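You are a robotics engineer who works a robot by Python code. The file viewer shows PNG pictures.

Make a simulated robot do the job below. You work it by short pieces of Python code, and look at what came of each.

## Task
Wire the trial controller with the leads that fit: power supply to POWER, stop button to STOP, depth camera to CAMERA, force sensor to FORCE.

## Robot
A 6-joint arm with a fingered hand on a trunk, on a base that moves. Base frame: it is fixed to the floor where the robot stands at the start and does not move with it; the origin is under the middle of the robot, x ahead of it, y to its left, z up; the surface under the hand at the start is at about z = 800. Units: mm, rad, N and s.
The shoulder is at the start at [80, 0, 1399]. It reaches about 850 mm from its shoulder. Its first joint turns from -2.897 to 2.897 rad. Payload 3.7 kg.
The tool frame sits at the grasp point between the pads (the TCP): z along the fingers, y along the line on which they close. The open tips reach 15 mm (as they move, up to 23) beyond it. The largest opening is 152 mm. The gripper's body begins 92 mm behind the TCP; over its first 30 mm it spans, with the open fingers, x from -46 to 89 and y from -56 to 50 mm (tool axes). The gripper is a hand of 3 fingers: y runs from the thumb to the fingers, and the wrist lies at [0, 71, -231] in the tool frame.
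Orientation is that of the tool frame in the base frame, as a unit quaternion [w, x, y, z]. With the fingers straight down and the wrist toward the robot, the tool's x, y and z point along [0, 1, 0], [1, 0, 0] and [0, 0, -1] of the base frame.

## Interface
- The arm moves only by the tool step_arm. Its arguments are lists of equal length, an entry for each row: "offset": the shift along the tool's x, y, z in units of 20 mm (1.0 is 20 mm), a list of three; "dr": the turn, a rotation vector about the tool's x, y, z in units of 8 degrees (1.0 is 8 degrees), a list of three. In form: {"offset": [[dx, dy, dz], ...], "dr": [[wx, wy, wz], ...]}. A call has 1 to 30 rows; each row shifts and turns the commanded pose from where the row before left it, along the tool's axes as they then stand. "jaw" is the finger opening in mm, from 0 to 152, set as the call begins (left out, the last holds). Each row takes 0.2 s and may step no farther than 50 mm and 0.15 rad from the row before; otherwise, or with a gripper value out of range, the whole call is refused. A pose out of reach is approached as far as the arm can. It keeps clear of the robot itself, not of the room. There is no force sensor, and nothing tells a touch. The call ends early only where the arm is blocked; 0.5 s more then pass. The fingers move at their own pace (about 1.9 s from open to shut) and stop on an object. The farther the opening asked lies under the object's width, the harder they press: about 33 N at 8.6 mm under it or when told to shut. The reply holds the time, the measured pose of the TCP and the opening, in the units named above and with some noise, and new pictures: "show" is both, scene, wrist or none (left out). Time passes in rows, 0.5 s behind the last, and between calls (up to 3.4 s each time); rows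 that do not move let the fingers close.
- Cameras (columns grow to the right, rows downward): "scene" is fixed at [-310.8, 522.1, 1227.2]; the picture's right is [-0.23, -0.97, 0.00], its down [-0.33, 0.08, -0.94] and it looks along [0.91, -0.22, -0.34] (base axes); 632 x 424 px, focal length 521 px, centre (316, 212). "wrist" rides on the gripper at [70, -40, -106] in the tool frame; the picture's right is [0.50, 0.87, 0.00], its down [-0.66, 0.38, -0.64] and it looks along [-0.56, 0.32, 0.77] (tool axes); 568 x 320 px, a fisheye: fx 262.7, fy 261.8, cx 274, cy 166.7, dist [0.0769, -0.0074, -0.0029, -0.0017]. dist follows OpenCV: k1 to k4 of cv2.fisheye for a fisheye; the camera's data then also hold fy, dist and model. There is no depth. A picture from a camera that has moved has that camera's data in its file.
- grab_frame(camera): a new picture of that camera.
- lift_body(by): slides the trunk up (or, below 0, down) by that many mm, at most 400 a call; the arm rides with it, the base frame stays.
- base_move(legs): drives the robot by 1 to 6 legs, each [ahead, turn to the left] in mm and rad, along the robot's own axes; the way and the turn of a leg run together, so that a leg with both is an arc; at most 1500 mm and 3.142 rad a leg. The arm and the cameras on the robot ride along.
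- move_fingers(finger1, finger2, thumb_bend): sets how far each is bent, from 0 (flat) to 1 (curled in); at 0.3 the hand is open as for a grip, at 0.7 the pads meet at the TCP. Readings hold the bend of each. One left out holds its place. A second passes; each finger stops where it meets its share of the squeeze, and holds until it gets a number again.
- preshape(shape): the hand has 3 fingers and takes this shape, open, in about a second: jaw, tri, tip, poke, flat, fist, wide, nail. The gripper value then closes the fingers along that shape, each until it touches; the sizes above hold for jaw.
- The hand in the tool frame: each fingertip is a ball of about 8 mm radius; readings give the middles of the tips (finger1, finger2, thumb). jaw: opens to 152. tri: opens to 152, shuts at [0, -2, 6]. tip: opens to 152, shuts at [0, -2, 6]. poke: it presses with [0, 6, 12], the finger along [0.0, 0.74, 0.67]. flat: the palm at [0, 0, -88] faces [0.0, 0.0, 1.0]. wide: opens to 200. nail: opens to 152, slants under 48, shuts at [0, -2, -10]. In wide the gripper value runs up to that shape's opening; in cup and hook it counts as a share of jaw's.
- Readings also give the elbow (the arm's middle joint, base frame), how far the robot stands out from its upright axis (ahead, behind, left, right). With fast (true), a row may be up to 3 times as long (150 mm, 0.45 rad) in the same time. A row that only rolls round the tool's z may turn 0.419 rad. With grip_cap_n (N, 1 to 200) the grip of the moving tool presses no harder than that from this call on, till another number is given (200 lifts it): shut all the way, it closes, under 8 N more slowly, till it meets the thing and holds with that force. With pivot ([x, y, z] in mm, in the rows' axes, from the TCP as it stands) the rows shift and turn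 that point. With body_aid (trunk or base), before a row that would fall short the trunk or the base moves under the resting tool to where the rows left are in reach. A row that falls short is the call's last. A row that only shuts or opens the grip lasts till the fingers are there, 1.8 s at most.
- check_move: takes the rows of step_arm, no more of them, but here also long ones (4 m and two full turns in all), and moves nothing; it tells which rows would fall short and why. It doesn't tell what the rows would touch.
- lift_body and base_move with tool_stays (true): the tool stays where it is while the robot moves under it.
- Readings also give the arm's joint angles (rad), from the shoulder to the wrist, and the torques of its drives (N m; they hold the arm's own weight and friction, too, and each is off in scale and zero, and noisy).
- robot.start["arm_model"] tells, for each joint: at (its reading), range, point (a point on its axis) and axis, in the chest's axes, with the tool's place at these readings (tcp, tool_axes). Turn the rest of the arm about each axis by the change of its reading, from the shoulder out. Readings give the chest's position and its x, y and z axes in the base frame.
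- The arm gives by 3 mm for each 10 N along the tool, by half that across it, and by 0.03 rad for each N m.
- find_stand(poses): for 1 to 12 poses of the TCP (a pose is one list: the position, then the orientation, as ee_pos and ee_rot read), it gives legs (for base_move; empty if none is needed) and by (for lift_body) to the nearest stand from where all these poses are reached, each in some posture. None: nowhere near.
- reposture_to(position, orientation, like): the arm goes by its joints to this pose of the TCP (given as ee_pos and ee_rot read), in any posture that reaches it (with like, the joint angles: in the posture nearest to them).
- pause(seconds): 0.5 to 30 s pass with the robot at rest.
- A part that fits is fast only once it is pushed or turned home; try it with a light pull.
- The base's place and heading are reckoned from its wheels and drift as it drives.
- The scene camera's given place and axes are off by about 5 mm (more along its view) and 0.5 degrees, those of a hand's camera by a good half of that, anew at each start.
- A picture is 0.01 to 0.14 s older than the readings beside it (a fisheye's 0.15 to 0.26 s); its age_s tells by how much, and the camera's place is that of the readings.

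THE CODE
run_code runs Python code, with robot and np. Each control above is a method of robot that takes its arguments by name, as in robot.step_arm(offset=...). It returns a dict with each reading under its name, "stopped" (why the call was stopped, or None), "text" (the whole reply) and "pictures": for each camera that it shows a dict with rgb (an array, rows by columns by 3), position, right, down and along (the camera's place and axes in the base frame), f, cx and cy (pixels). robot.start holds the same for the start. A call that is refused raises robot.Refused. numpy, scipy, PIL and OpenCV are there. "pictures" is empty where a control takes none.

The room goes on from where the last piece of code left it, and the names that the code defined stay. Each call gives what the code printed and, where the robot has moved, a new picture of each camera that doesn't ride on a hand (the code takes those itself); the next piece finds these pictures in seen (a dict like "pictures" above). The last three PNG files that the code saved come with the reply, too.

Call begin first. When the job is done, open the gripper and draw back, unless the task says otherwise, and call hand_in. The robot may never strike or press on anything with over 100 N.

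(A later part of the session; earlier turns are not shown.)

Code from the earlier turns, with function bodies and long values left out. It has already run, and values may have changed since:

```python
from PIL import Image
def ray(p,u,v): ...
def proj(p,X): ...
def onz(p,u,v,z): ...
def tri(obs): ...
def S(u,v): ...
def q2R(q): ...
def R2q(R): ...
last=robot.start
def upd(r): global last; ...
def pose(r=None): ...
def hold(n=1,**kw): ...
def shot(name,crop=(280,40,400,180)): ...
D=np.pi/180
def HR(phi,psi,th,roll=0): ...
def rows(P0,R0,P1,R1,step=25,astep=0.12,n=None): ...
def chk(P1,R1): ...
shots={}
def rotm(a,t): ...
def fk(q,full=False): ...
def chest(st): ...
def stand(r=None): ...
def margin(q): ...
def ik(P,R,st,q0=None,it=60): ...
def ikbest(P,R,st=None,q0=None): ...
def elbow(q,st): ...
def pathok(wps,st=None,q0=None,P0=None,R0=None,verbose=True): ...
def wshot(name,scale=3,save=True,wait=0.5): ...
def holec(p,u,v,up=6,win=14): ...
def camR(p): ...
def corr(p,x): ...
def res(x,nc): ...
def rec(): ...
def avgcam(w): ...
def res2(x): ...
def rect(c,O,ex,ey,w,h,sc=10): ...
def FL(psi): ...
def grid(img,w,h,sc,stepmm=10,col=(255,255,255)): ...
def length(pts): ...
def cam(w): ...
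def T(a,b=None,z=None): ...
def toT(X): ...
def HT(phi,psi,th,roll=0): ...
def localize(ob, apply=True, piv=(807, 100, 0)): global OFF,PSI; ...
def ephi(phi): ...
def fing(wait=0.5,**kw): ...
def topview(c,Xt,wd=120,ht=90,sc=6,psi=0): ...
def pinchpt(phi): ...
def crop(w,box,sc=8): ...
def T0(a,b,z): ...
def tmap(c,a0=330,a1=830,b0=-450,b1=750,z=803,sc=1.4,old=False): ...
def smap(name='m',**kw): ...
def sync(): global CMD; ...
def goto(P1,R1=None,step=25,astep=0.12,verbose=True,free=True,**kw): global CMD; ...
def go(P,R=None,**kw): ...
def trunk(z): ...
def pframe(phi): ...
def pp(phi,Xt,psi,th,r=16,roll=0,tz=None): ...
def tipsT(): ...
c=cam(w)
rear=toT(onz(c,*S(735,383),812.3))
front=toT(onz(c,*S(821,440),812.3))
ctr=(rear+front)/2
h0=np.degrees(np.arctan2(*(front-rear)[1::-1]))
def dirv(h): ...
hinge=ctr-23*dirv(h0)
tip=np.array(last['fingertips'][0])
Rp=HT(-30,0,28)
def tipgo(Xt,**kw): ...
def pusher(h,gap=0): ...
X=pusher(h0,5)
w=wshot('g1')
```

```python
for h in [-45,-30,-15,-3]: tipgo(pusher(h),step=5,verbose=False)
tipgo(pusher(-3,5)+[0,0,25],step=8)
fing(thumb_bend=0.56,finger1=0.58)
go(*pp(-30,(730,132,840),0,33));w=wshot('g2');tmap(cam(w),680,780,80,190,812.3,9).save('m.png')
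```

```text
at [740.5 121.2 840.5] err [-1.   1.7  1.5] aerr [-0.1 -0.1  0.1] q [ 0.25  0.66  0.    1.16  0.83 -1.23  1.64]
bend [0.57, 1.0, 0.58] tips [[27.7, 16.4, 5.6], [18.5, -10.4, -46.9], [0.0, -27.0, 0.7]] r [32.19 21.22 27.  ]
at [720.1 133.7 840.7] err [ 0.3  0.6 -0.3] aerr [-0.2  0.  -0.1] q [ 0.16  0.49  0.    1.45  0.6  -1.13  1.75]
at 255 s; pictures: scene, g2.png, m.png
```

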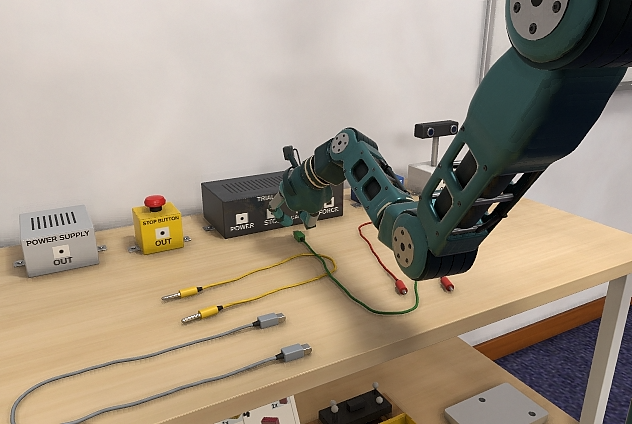

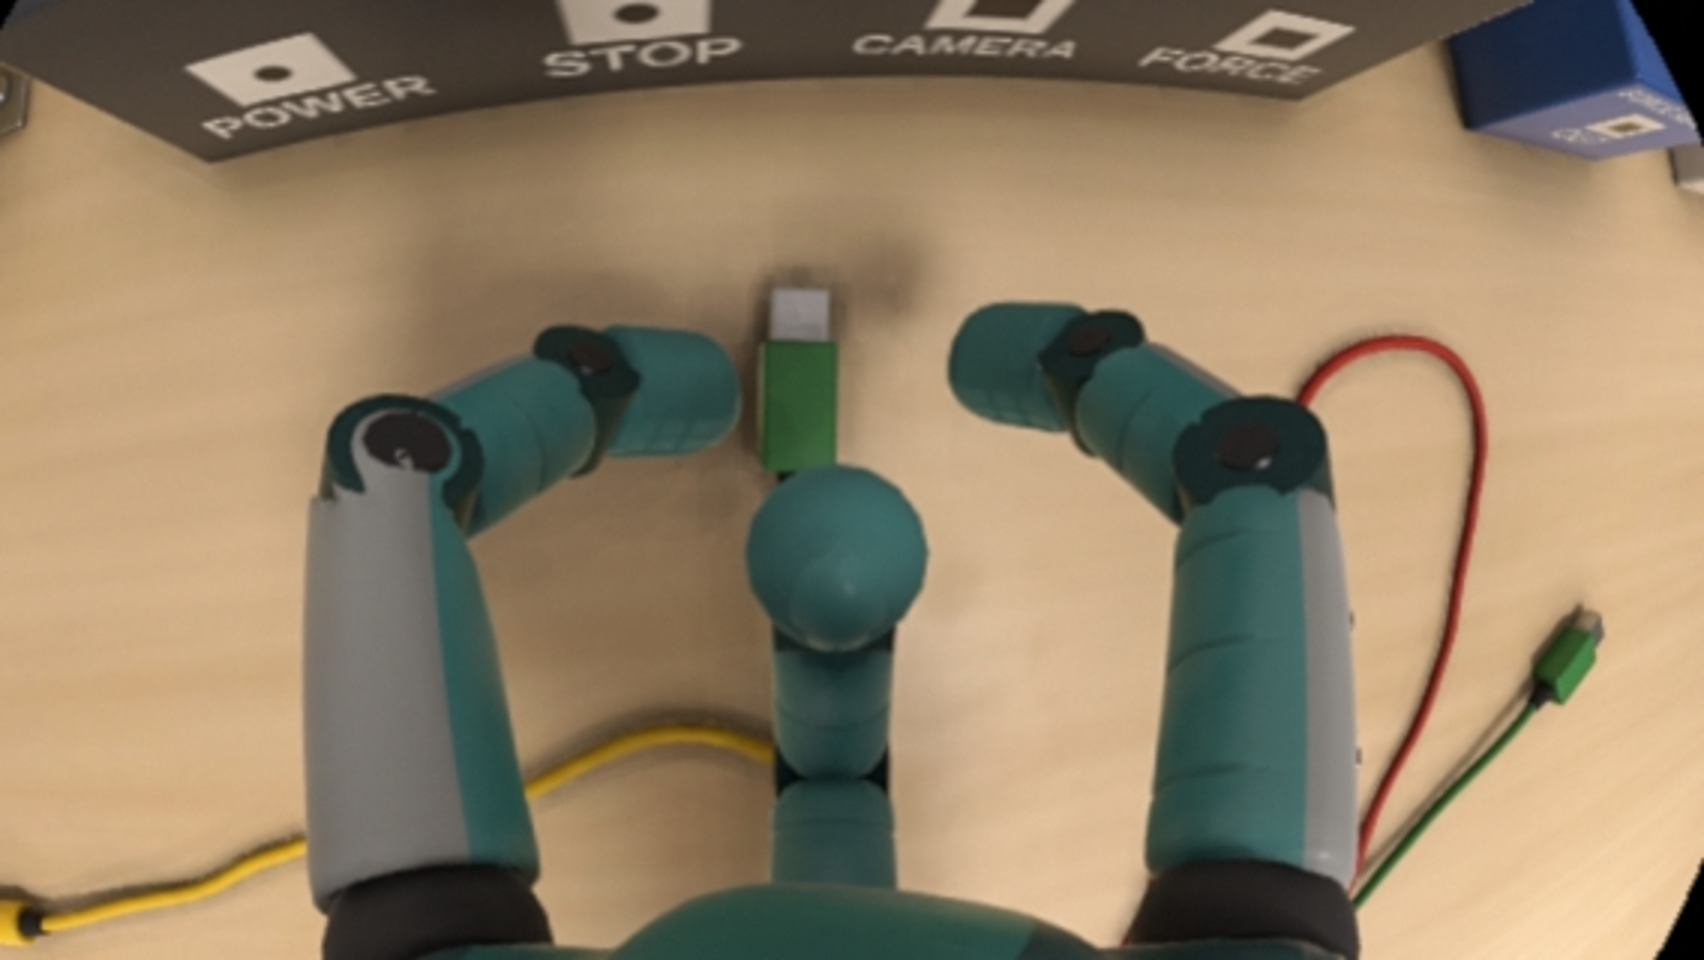

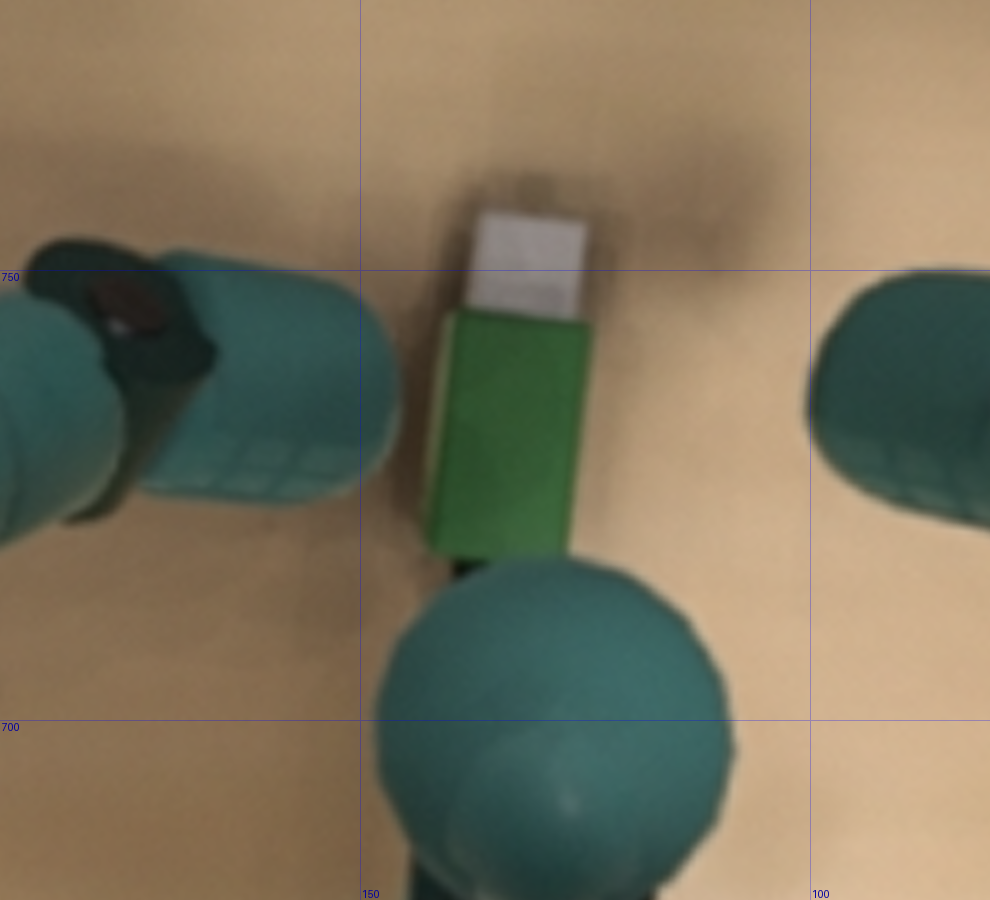

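```python
TH=33
fing(thumb_bend=0.59,finger1=0.61)
go(*pp(-30,(728.1,133.7,820),-5.7,TH),step=6)
go(*pp(-30,(728.1,133.7,810),-5.7,TH),step=4,free=False);print(tipsT(),last['joint torques']);wshot('g3',save=False)
fing(thumb_bend=0.635,finger1=0.65);print(tipsT(),last['joint torques']);wshot('g4',save=False)
fing(finger1=0.75);print(tipsT(),last['joint torques']);wshot('g5',save=False)
go(*pp(-30,(728.1,133.7,825),-5.7,TH),step=4);print(tipsT(),last['joint torques']);wshot('g6',save=False)
def strip(names,box=(220,70,340,170),sc=7,name='r'):
    ims=[crop(shots[k],box,sc) for k in names]
    if len(ims)>2:
        if len(ims)%2: ims.append(ims[0]*0)
        n=len(ims)//2; im=np.vstack([np.hstack(ims[:n]),np.hstack(ims[n:])])
    else: im=np.hstack(ims)
    Image.fromarray(im).save(name+'.png')
strip(['g3','g4','g5','g6'])
```

```text
bend [0.61, 1.0, 0.6] tips [[22.2, 12.8, 6.2], [18.5, -10.4, -46.9], [0.1, -21.9, 1.4]] r [25.63 21.22 21.9 ]
at [718.  135.2 820.4] err [-0.1 -0.6 -0.6] aerr [-0.   0.1 -0.1] q [ 0.12  0.46  0.    1.43  0.51 -1.02  1.85]
at [718.6 135.  811.5] err [ 0.5 -0.9  0.5] aerr [-0.   0.1 -0.1] q [ 0.12  0.46  0.    1.4   0.52 -0.99  1.83]
[[728.2 110.9 816.6]
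 [712.2 143.7 861.8]
 [732.2 152.  813.5]] [-0.27, 16.58, 1.55, 7.68, 0.41, 0.53, -0.17]
bend [0.63, 1.0, 0.66] tips [[18.6, 10.3, 7.2], [18.5, -10.4, -46.9], [-0.1, -12.2, 0.4]] r [21.26 21.22 12.2 ]
[[728.5 115.2 815.9]
 [712.7 144.3 863.4]
 [726.5 145.1 814.5]] [-0.83, 16.64, 1.58, 7.54, 0.26, 0.39, -0.09]
bend [0.65, 1.0, 0.64] tips [[13.1, 8.6, 6.6], [18.5, -10.4, -46.9], [-0.2, -14.6, -1.5]] r [15.67 21.22 14.6 ]
[[725.6 119.4 813.3]
 [712.5 143.8 863.2]
 [726.7 147.1 816.1]] [-0.88, 16.58, 1.27, 7.58, 0.35, 0.35, -0.06]
at [718.3 136.4 825. ] err [ 0.2  0.5 -1. ] aerr [-0.1 -0.1 -0.1] q [ 0.12  0.46  0.    1.44  0.51 -1.03  1.86]
[[726.8 119.2 824.8]
 [711.7 145.2 875.3]
 [722.2 144.8 830. ]] [-0.65, 17.36, 1.36, 7.69, 0.28, 0.43, -0.1]
at 265 s; pictures: scene, r.png
```

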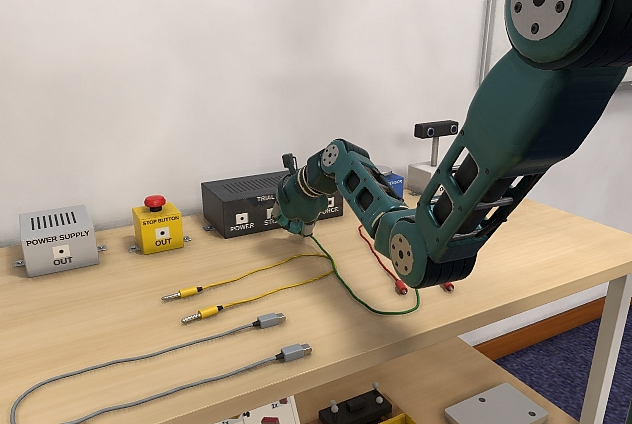

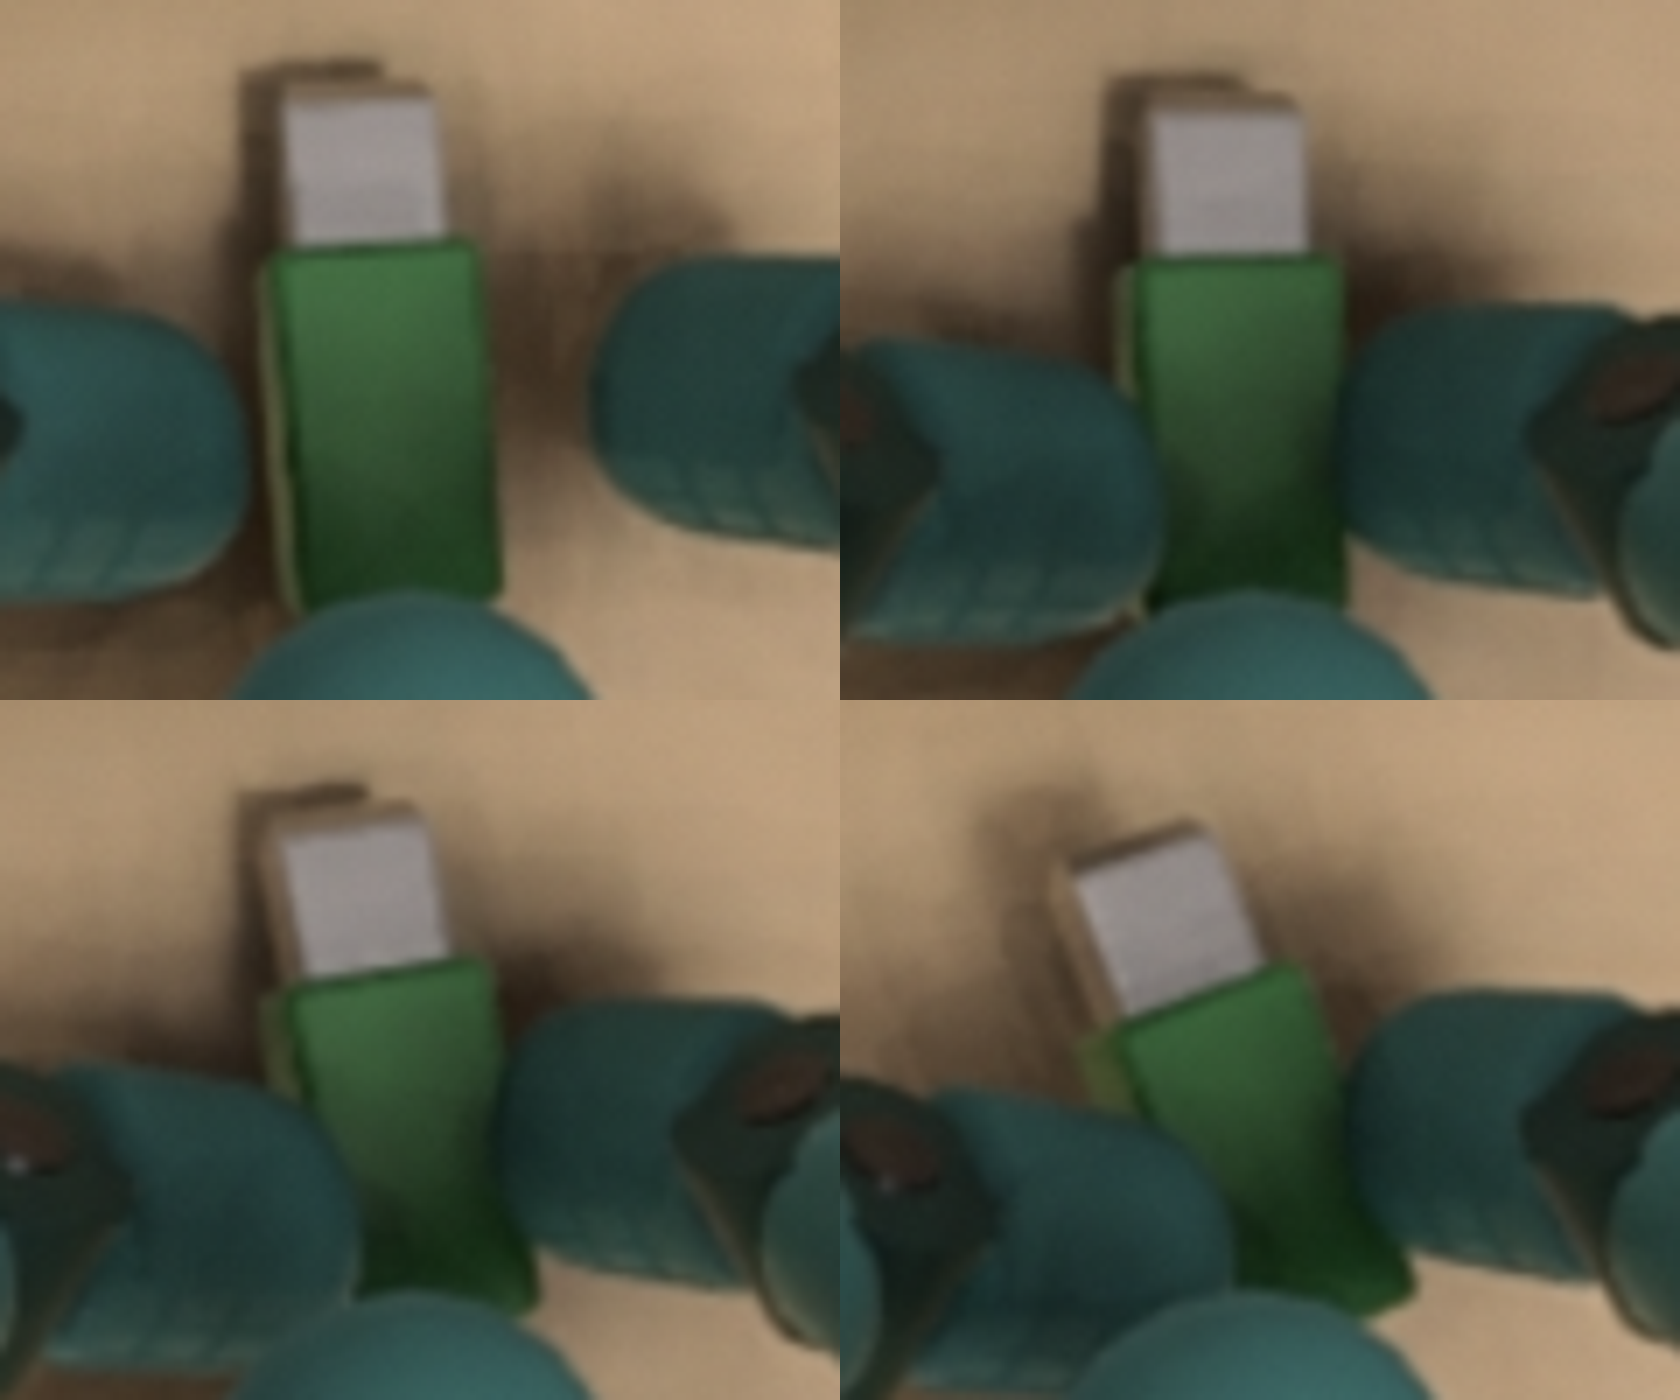

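```python
go(*pp(-30,(728.1,133.7,812),-15,TH),step=4,free=False)
fing(thumb_bend=0.55,finger1=0.56)
go(*pp(-30,(728.1,133.7,850),-5,TH),step=8)
def prepB(jaw=21):
    fing(thumb_bend=0.4,finger1=0.45,wait=0); fing(finger2=0.55,wait=0.5)
    hold(1,jaw=60); print(last['shape'],last['fingertips'])
    hold(6,jaw=jaw); print(last['shape'],last['fingertips'])
    fing(finger1=0.55,wait=0); fing(finger2=1.0,wait=1)
prepB()
w=wshot('g7');tmap(cam(w),680,780,80,190,812.3,9).save('m.png')
```

```text
at [720.2 138.1 813.4] err [1.6 0.6 0.4] aerr [ 0.  -0.1 -0.1] q [ 0.05  0.46  0.    1.4   0.32 -0.91  2.07]
bend [0.56, 1.0, 0.56] tips [[30.0, 16.5, 6.1], [18.5, -10.4, -46.9], [0.0, -29.2, 0.8]] r [34.24 21.22 29.2 ]
at [718.4 136.1 850.5] err [ 0.3  0.3 -0.5] aerr [ 0.  -0.2  0.1] q [ 0.12  0.48  0.    1.5   0.5  -1.11  1.88]
bend [0.45, 1.0, 0.35] tips [[47.6, 28.0, 6.5], [18.5, -10.4, -46.9], [0.3, -56.1, 3.2]] r [55.22 21.22 56.1 ]
bend [0.45, 0.55, 0.42] tips [[47.6, 28.0, 6.5], [-31.5, 18.3, 5.9], [0.5, -64.9, 6.3]] r [55.22 36.43 64.9 ]
jaw [[32.8, 19.1, 6.2], [-32.7, 19.1, 6.2], [0.0, -37.6, 6.4]]
jaw [[16.0, 8.5, 6.3], [-15.5, 9.3, 5.8], [0.4, -18.7, 6.2]]
bend [0.55, 0.65, 0.65] tips [[32.1, 18.3, 5.7], [-15.5, 9.3, 5.8], [0.4, -18.7, 6.2]] r [36.95 18.08 18.7 ]
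bend [0.55, 1.0, 0.35] tips [[32.4, 18.8, 6.2], [19.0, -10.7, -46.5], [0.4, -18.7, 6.2]] r [37.46 21.81 18.7 ]
at 279 s; pictures: scene, g7.png, m.png
```

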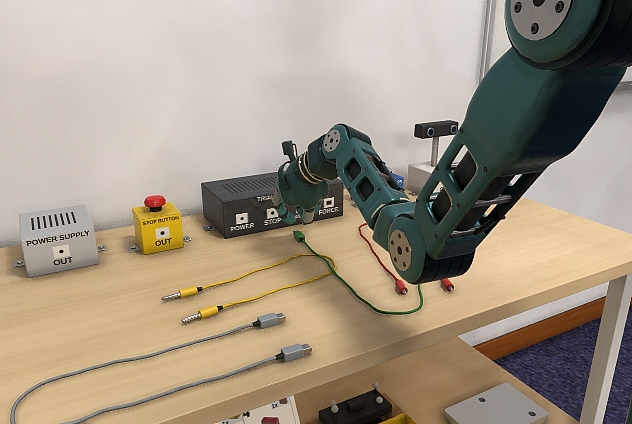

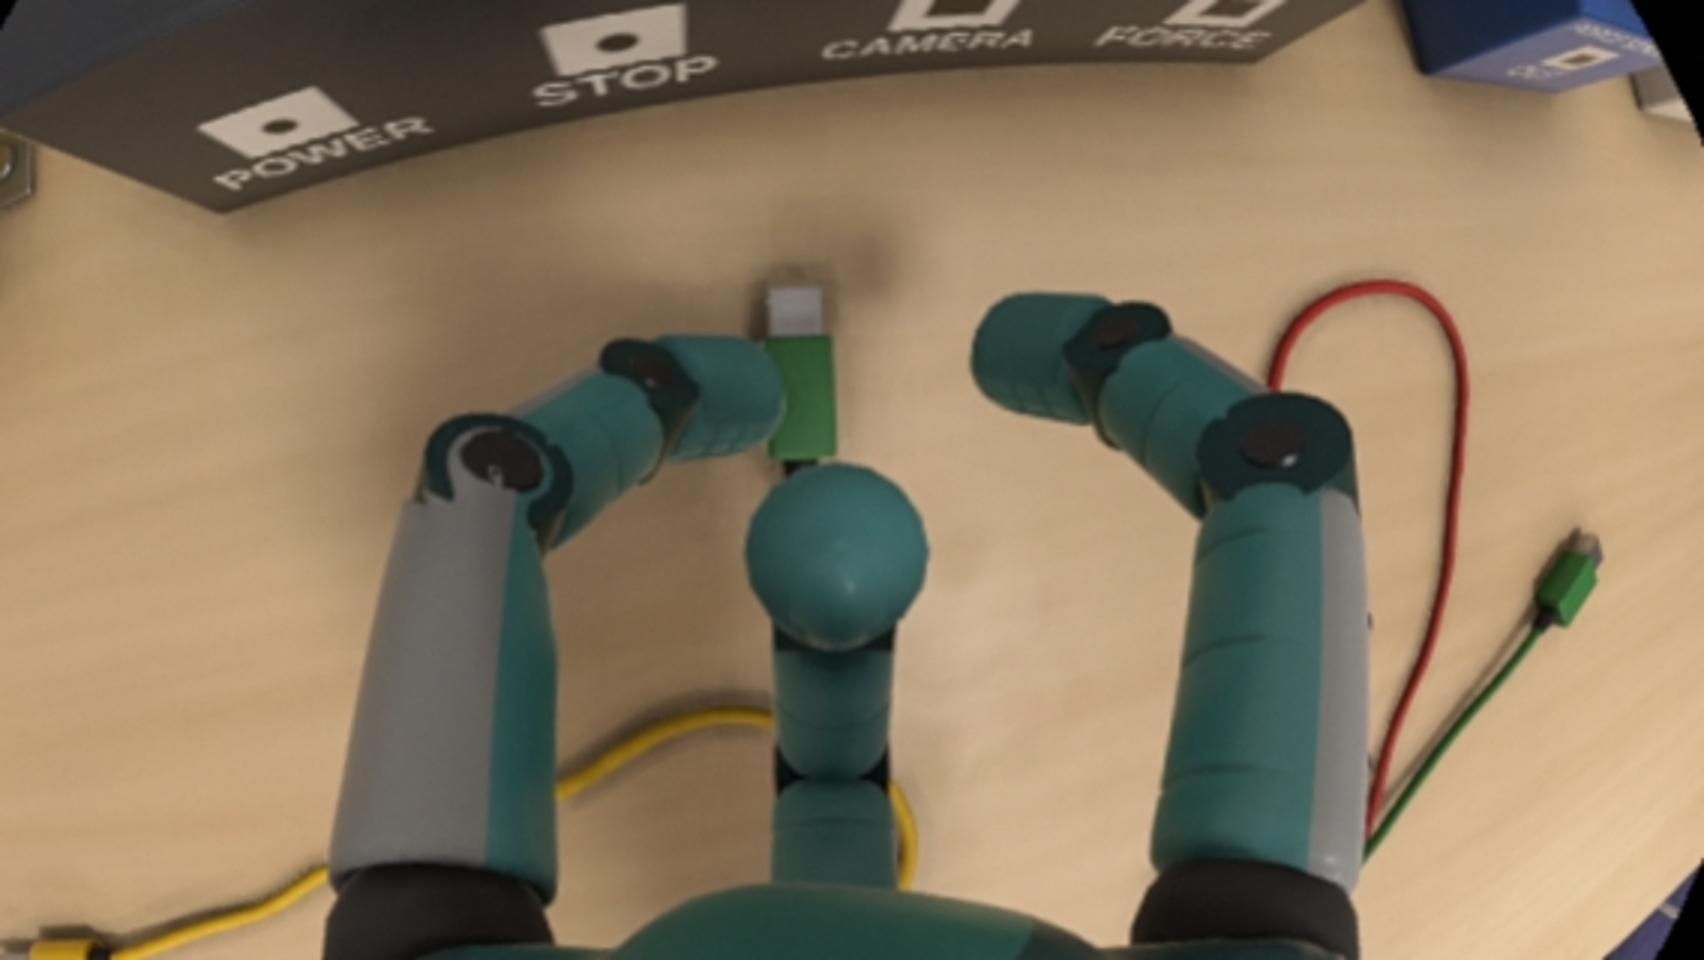

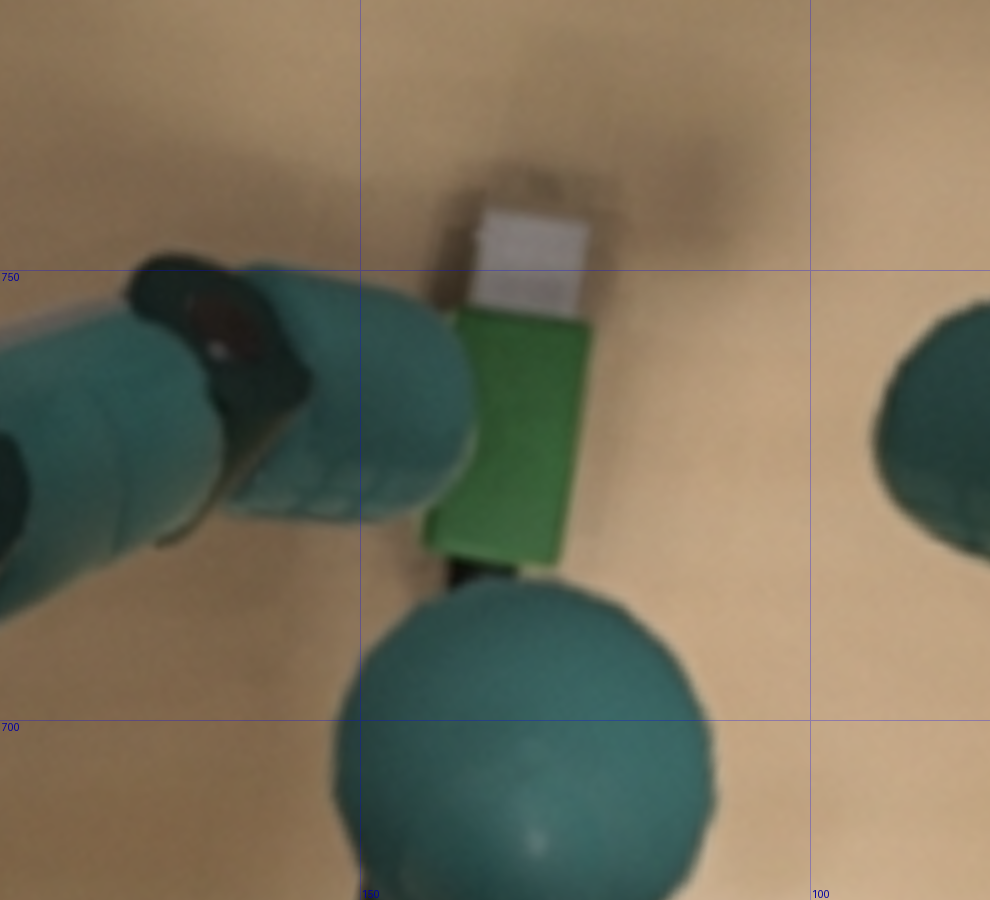

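```python
def pframe(phi):
    e=ephi(phi); ez=np.array([0,0,1.]); return np.stack([e,np.cross(ez,e),ez],1)
def pp(phi,Xt,psi,th,r=None,roll=0,tz=None):
    if tz is None: tz=9.5 if phi==90 else 6.2
    if r is None: r=16 if phi==90 else 18
    R=HT(phi,psi,th,roll)
    return T(Xt)-R@(ephi(phi)*r/2+np.array([0,0,tz])),R
h=-7.6; C=np.array([731.1,133.6,0])-3*dirv(h); L=dirv(h+90)
fing(finger1=0.56)
go(*pp(-30,C+4*L+[0,0,822],h,TH),step=8)
go(*pp(-30,C+4*L+[0,0,810.5],h,TH),step=4,free=False);print(tipsT(),last['joint torques']);wshot('g3',save=False)
go(*pp(-30,C+0.5*L+[0,0,810.5],h,TH),step=2,free=False);print(tipsT(),last['joint torques'])
fing(finger1=0.64);print(tipsT(),last['joint torques']);wshot('g4',save=False)
fing(finger1=0.75);print(tipsT(),last['joint torques']);wshot('g5',save=False)
go(*pp(-30,C+[0,0,825],h,TH),step=4);print(tipsT(),last['fingertips'],last['joint torques']);wshot('g6',save=False)
strip(['g3','g4','g5','g6'])
```

```text
bend [0.56, 1.0, 0.35] tips [[30.3, 17.6, 6.2], [19.0, -10.7, -46.5], [0.4, -18.7, 6.2]] r [35.04 21.81 18.7 ]
at [718.2 138.2 821.6] err [ 0.4 -1.2 -0.7] aerr [-0.2 -0.1 -0.1] q [ 0.19  0.47  0.    1.4   0.74 -1.06  1.75]
at [716.5 139.4 811. ] err [-1.4 -0.   0.2] aerr [ 0.3 -0.  -0.1] q [ 0.19  0.46  0.    1.37  0.77 -1.02  1.72]
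[[730.2 106.8 815.2]
 [709.4 139.8 861.9]
 [730.  153.7 811.2]] [-1.2, 17.41, 1.09, 7.59, 0.54, 0.36, -0.08]
at [717.9 137.8 811.3] err [0.6 1.9 0.5] aerr [ 0.3 -0.  -0.1] q [ 0.2   0.46  0.    1.37  0.77 -1.03  1.71]
[[731.7 105.3 815.5]
 [710.8 138.3 862.2]
 [731.5 152.1 811.5]] [-0.45, 17.09, 1.64, 8.15, 0.56, 0.37, -0.13]
bend [0.64, 1.0, 0.35] tips [[16.5, 9.7, 5.3], [19.0, -10.7, -46.5], [0.4, -18.7, 6.2]] r [19.14 21.81 18.7 ]
[[726.3 119.9 811.9]
 [710.7 138.3 862.2]
 [731.4 152.2 811.5]] [-0.47, 17.41, 1.54, 8.12, 0.5, 0.42, -0.13]
bend [0.7, 1.0, 0.36] tips [[7.3, 4.6, 5.3], [18.6, -11.2, -48.4], [-0.5, -19.2, 6.5]] r [ 8.63 21.71 19.21]
[[723.5 128.2 809.1]
 [710.  137.9 863.7]
 [731.7 151.8 811. ]] [-0.68, 15.84, 1.37, 6.89, 0.48, 0.13, 0.03]
at [718.3 135.6 826.4] err [1.  0.1 1.1] aerr [ 0.1 -0.1 -0. ] q [ 0.2   0.47  0.    1.4   0.75 -1.06  1.75]
[[714.6 142.5 827.3]
 [710.1 137.  878.8]
 [731.6 150.8 826. ]] [[-6.1, -3.9, -3.2], [18.6, -11.2, -48.4], [-0.5, -19.2, 6.5]] [-1.01, 17.55, 1.53, 7.84, 0.39, 0.34, -0.09]
at 290 s; pictures: scene, r.png
```

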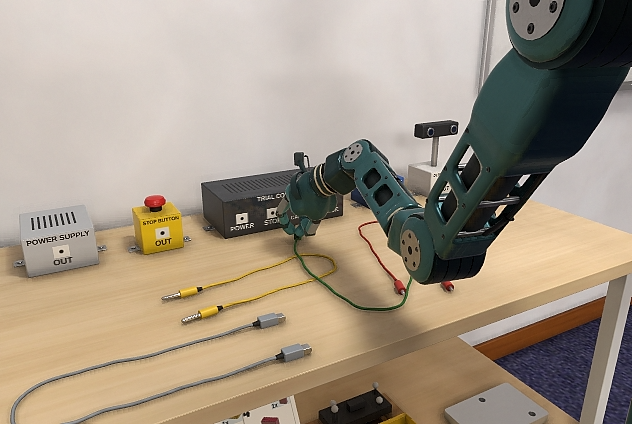

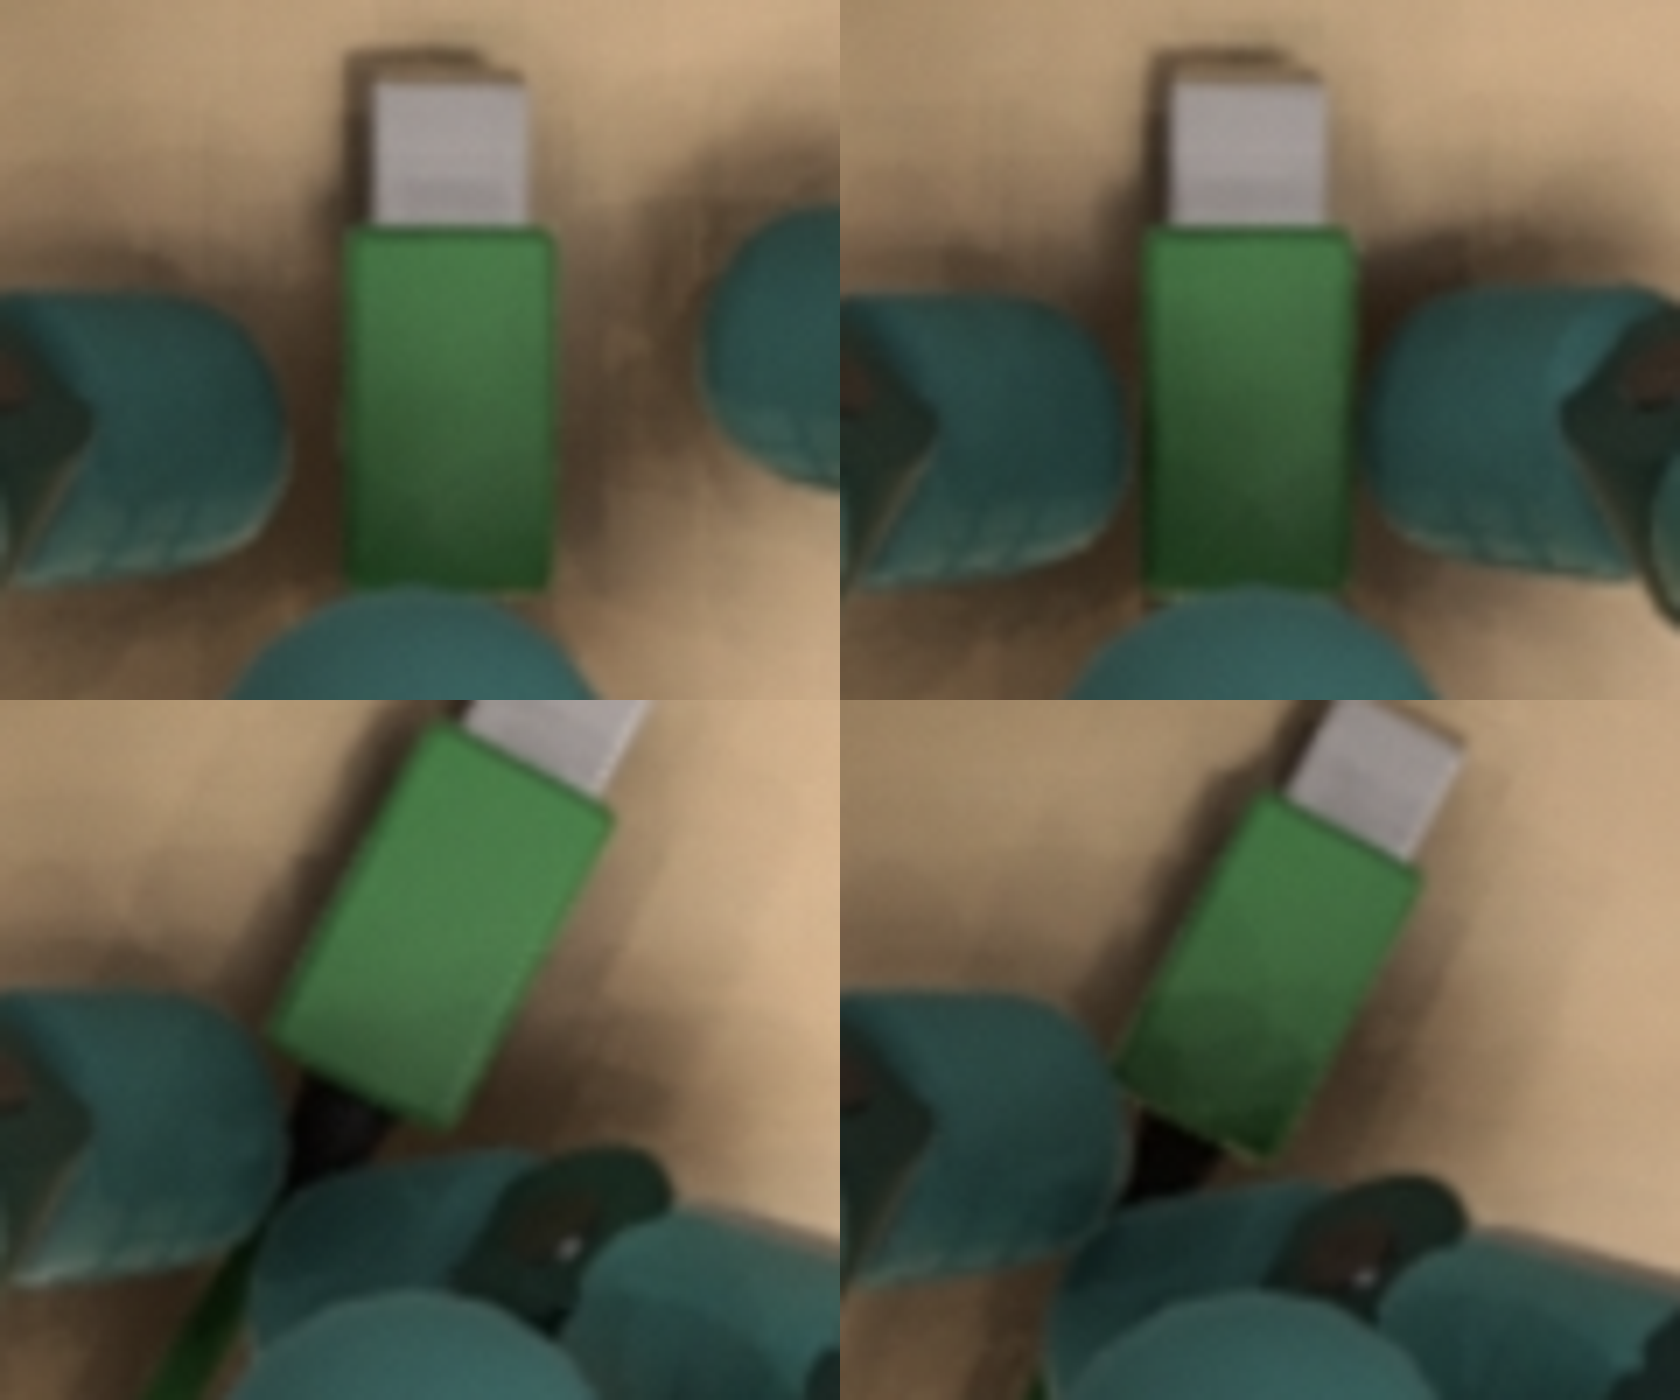

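```python
fing(finger1=0.55)
go(*pp(-30,(735,133,855),-15,TH),step=8)
prepB(17)
w=wshot('g7');tmap(cam(w),690,790,70,180,812.3,9).save('m.png')
```

```text
bend [0.55, 1.0, 0.35] tips [[31.8, 17.5, 6.2], [18.6, -11.2, -48.4], [-0.5, -19.2, 6.5]] r [36.3  21.71 19.21]
at [723.3 136.3 855.4] err [-1.1  0.5  0.1] aerr [0.3 0.1 0.2] q [ 0.15  0.49  0.    1.49  0.59 -1.04  1.97]
bend [0.45, 1.0, 0.35] tips [[47.4, 26.7, 6.6], [18.6, -11.2, -48.4], [-0.6, -56.0, 3.7]] r [54.4  21.71 56.  ]
bend [0.45, 0.55, 0.42] tips [[47.4, 26.7, 6.6], [-31.6, 18.0, 6.4], [0.2, -64.2, 6.1]] r [54.4  36.37 64.2 ]
jaw [[33.3, 19.7, 6.8], [-32.9, 19.0, 6.1], [-0.4, -38.8, 6.2]]
jaw [[13.8, 7.3, 6.1], [-14.2, 7.2, 6.0], [-0.3, -16.7, 5.7]]
bend [0.55, 0.66, 0.66] tips [[32.1, 18.4, 6.1], [-14.2, 7.2, 6.0], [-0.3, -16.7, 5.7]] r [37.   15.92 16.7 ]
bend [0.55, 1.0, 0.35] tips [[32.1, 18.4, 6.1], [17.6, -10.6, -47.3], [-0.3, -16.7, 5.7]] r [37.   20.55 16.7 ]
at 303 s; pictures: scene, g7.png, m.png
```

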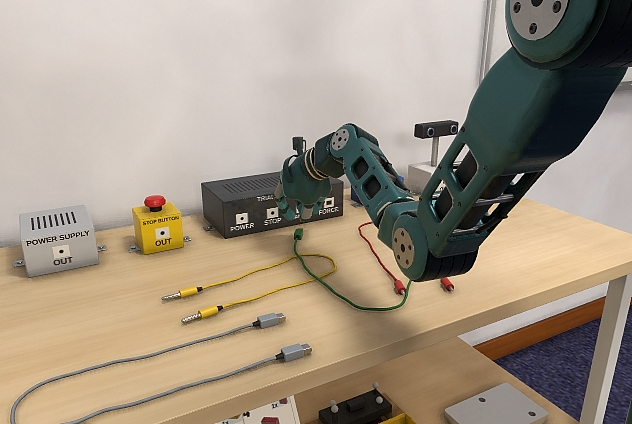

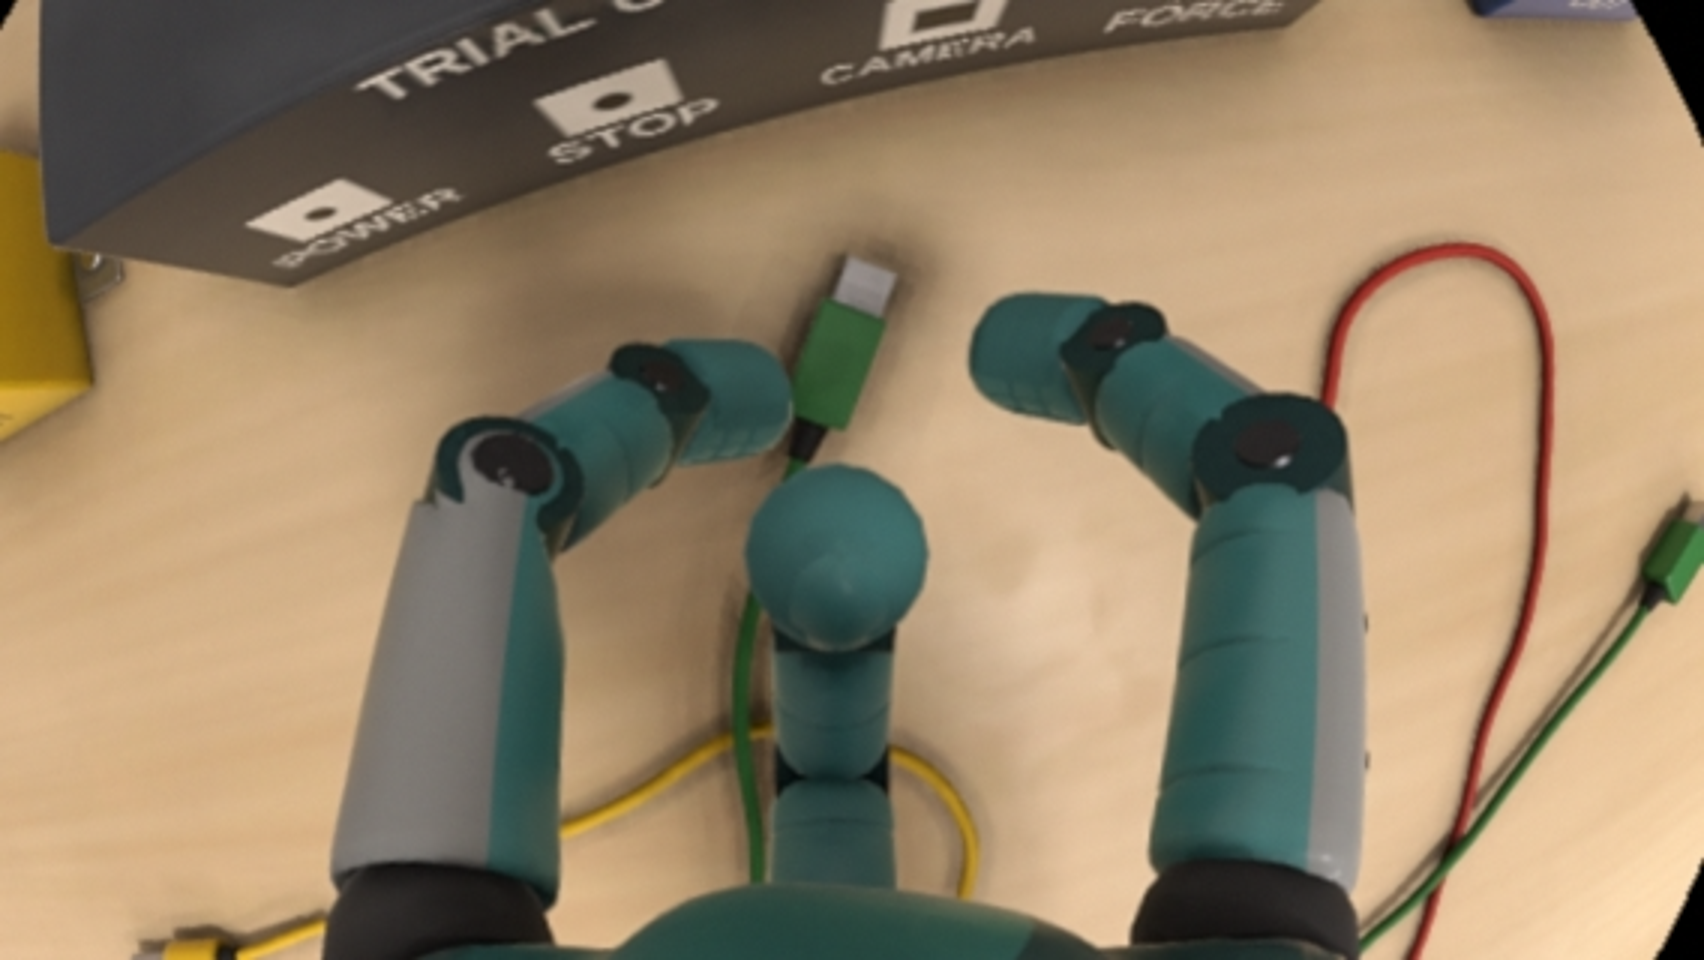

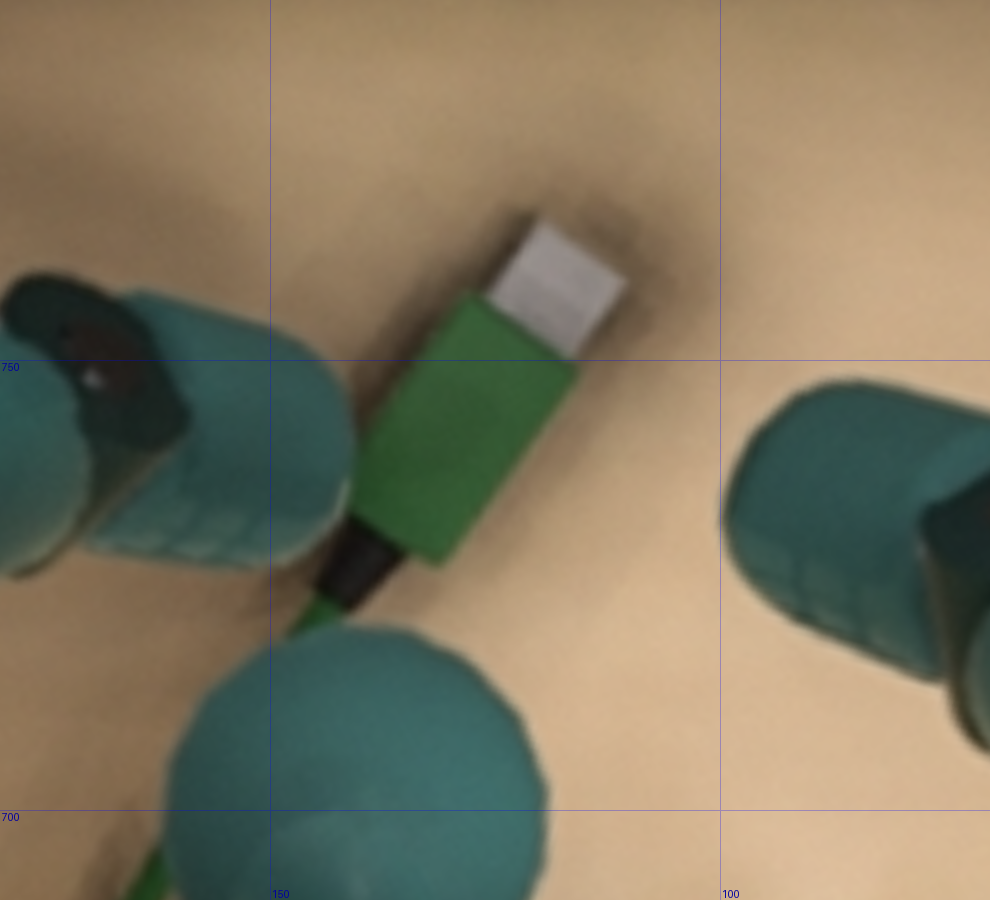

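```python
def pp(phi,Xt,psi,th,r=None,roll=0,tz=None):
    if tz is None: tz=9.5 if phi==90 else 6.0
    if r is None: r=16
    R=HT(phi,psi,th,roll)
    return T(Xt)-R@(ephi(phi)*r/2+np.array([0,0,tz])),R
h=-34.6; C=np.array([742.05,129.5,0])-3*dirv(h); L=dirv(h+90)
go(*pp(-30,C+4*L+[0,0,822],h,TH),step=8)
go(*pp(-30,C+4*L+[0,0,809.5],h,TH),step=4,free=False);print(tipsT(),last['joint torques'])
go(*pp(-30,C+0*L+[0,0,809.5],h,TH),step=2,free=False);print(tipsT(),last['joint torques'])
ns=[]
for b in[0.63,0.65,0.66,0.67]:
    fing(finger1=b);print(tipsT()[[0,2]].ravel(),last['joint torques']);ns.append('h%d'%len(ns));wshot(ns[-1],save=False,wait=0)
strip(ns)
```

```text
at [733.3 141.5 822.6] err [-0.4  1.3 -0.1] aerr [ 0.1 -0.1  0. ] q [ 0.01  0.49  0.    1.36  0.11 -0.77  2.46]
at [732.7 138.7 810.5] err [-0.9 -1.5  0.3] aerr [ 0.1 -0.1  0.1] q [ 0.02  0.48  0.    1.32  0.12 -0.73  2.45]
[[730.2 101.6 815.5]
 [725.8 143.7 861.4]
 [749.2 145.1 810.2]] [-0.61, 16.5, 1.56, 7.15, 0.14, 0.42, -0.1]
at [733.1 137.3 812. ] err [1.7 0.4 1.8] aerr [ 0.2 -0.2  0.2] q [ 0.02  0.48  0.    1.33  0.13 -0.73  2.44]
[[730.6 100.2 816.9]
 [726.  142.4 862.8]
 [750.8 144.7 811.8]] [0.12, 15.45, 1.64, 6.92, 0.07, 0.25, -0.07]
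bend [0.63, 1.0, 0.35] tips [[19.7, 11.0, 6.5], [17.6, -10.6, -47.3], [-0.6, -18.2, 5.9]] r [22.56 20.55 18.21]
[732.8 113.7 812.8 750.5 144.5 811.8] [-0.1, 15.58, 1.3, 6.89, -0.07, 0.16, -0.04]
bend [0.65, 1.0, 0.35] tips [[14.9, 8.9, 6.9], [17.6, -10.6, -47.3], [0.1, -17.7, 6.8]] r [17.36 20.55 17.7 ]
[731.3 117.9 811.4 748.8 142.8 811.8] [-0.5, 15.92, 1.5, 6.15, 0.03, 0.12, 0.06]
bend [0.65, 1.0, 0.35] tips [[14.9, 8.5, 8.1], [17.6, -10.6, -47.3], [0.0, -18.9, 7.5]] r [17.15 20.55 18.9 ]
[731.9 117.5 810.6 749.8 143.  811.6] [-0.75, 14.97, 1.44, 6.39, 0.11, 0.09, 0.08]
bend [0.65, 1.0, 0.35] tips [[14.3, 8.4, 6.0], [17.6, -10.6, -47.3], [0.0, -19.1, 6.7]] r [16.58 20.55 19.1 ]
[732.  118.9 810.9 750.8 143.5 811.1] [-0.26, 13.72, 1.18, 6.17, 0.13, 0.02, 0.14]
at 313 s; pictures: scene, r.png
```

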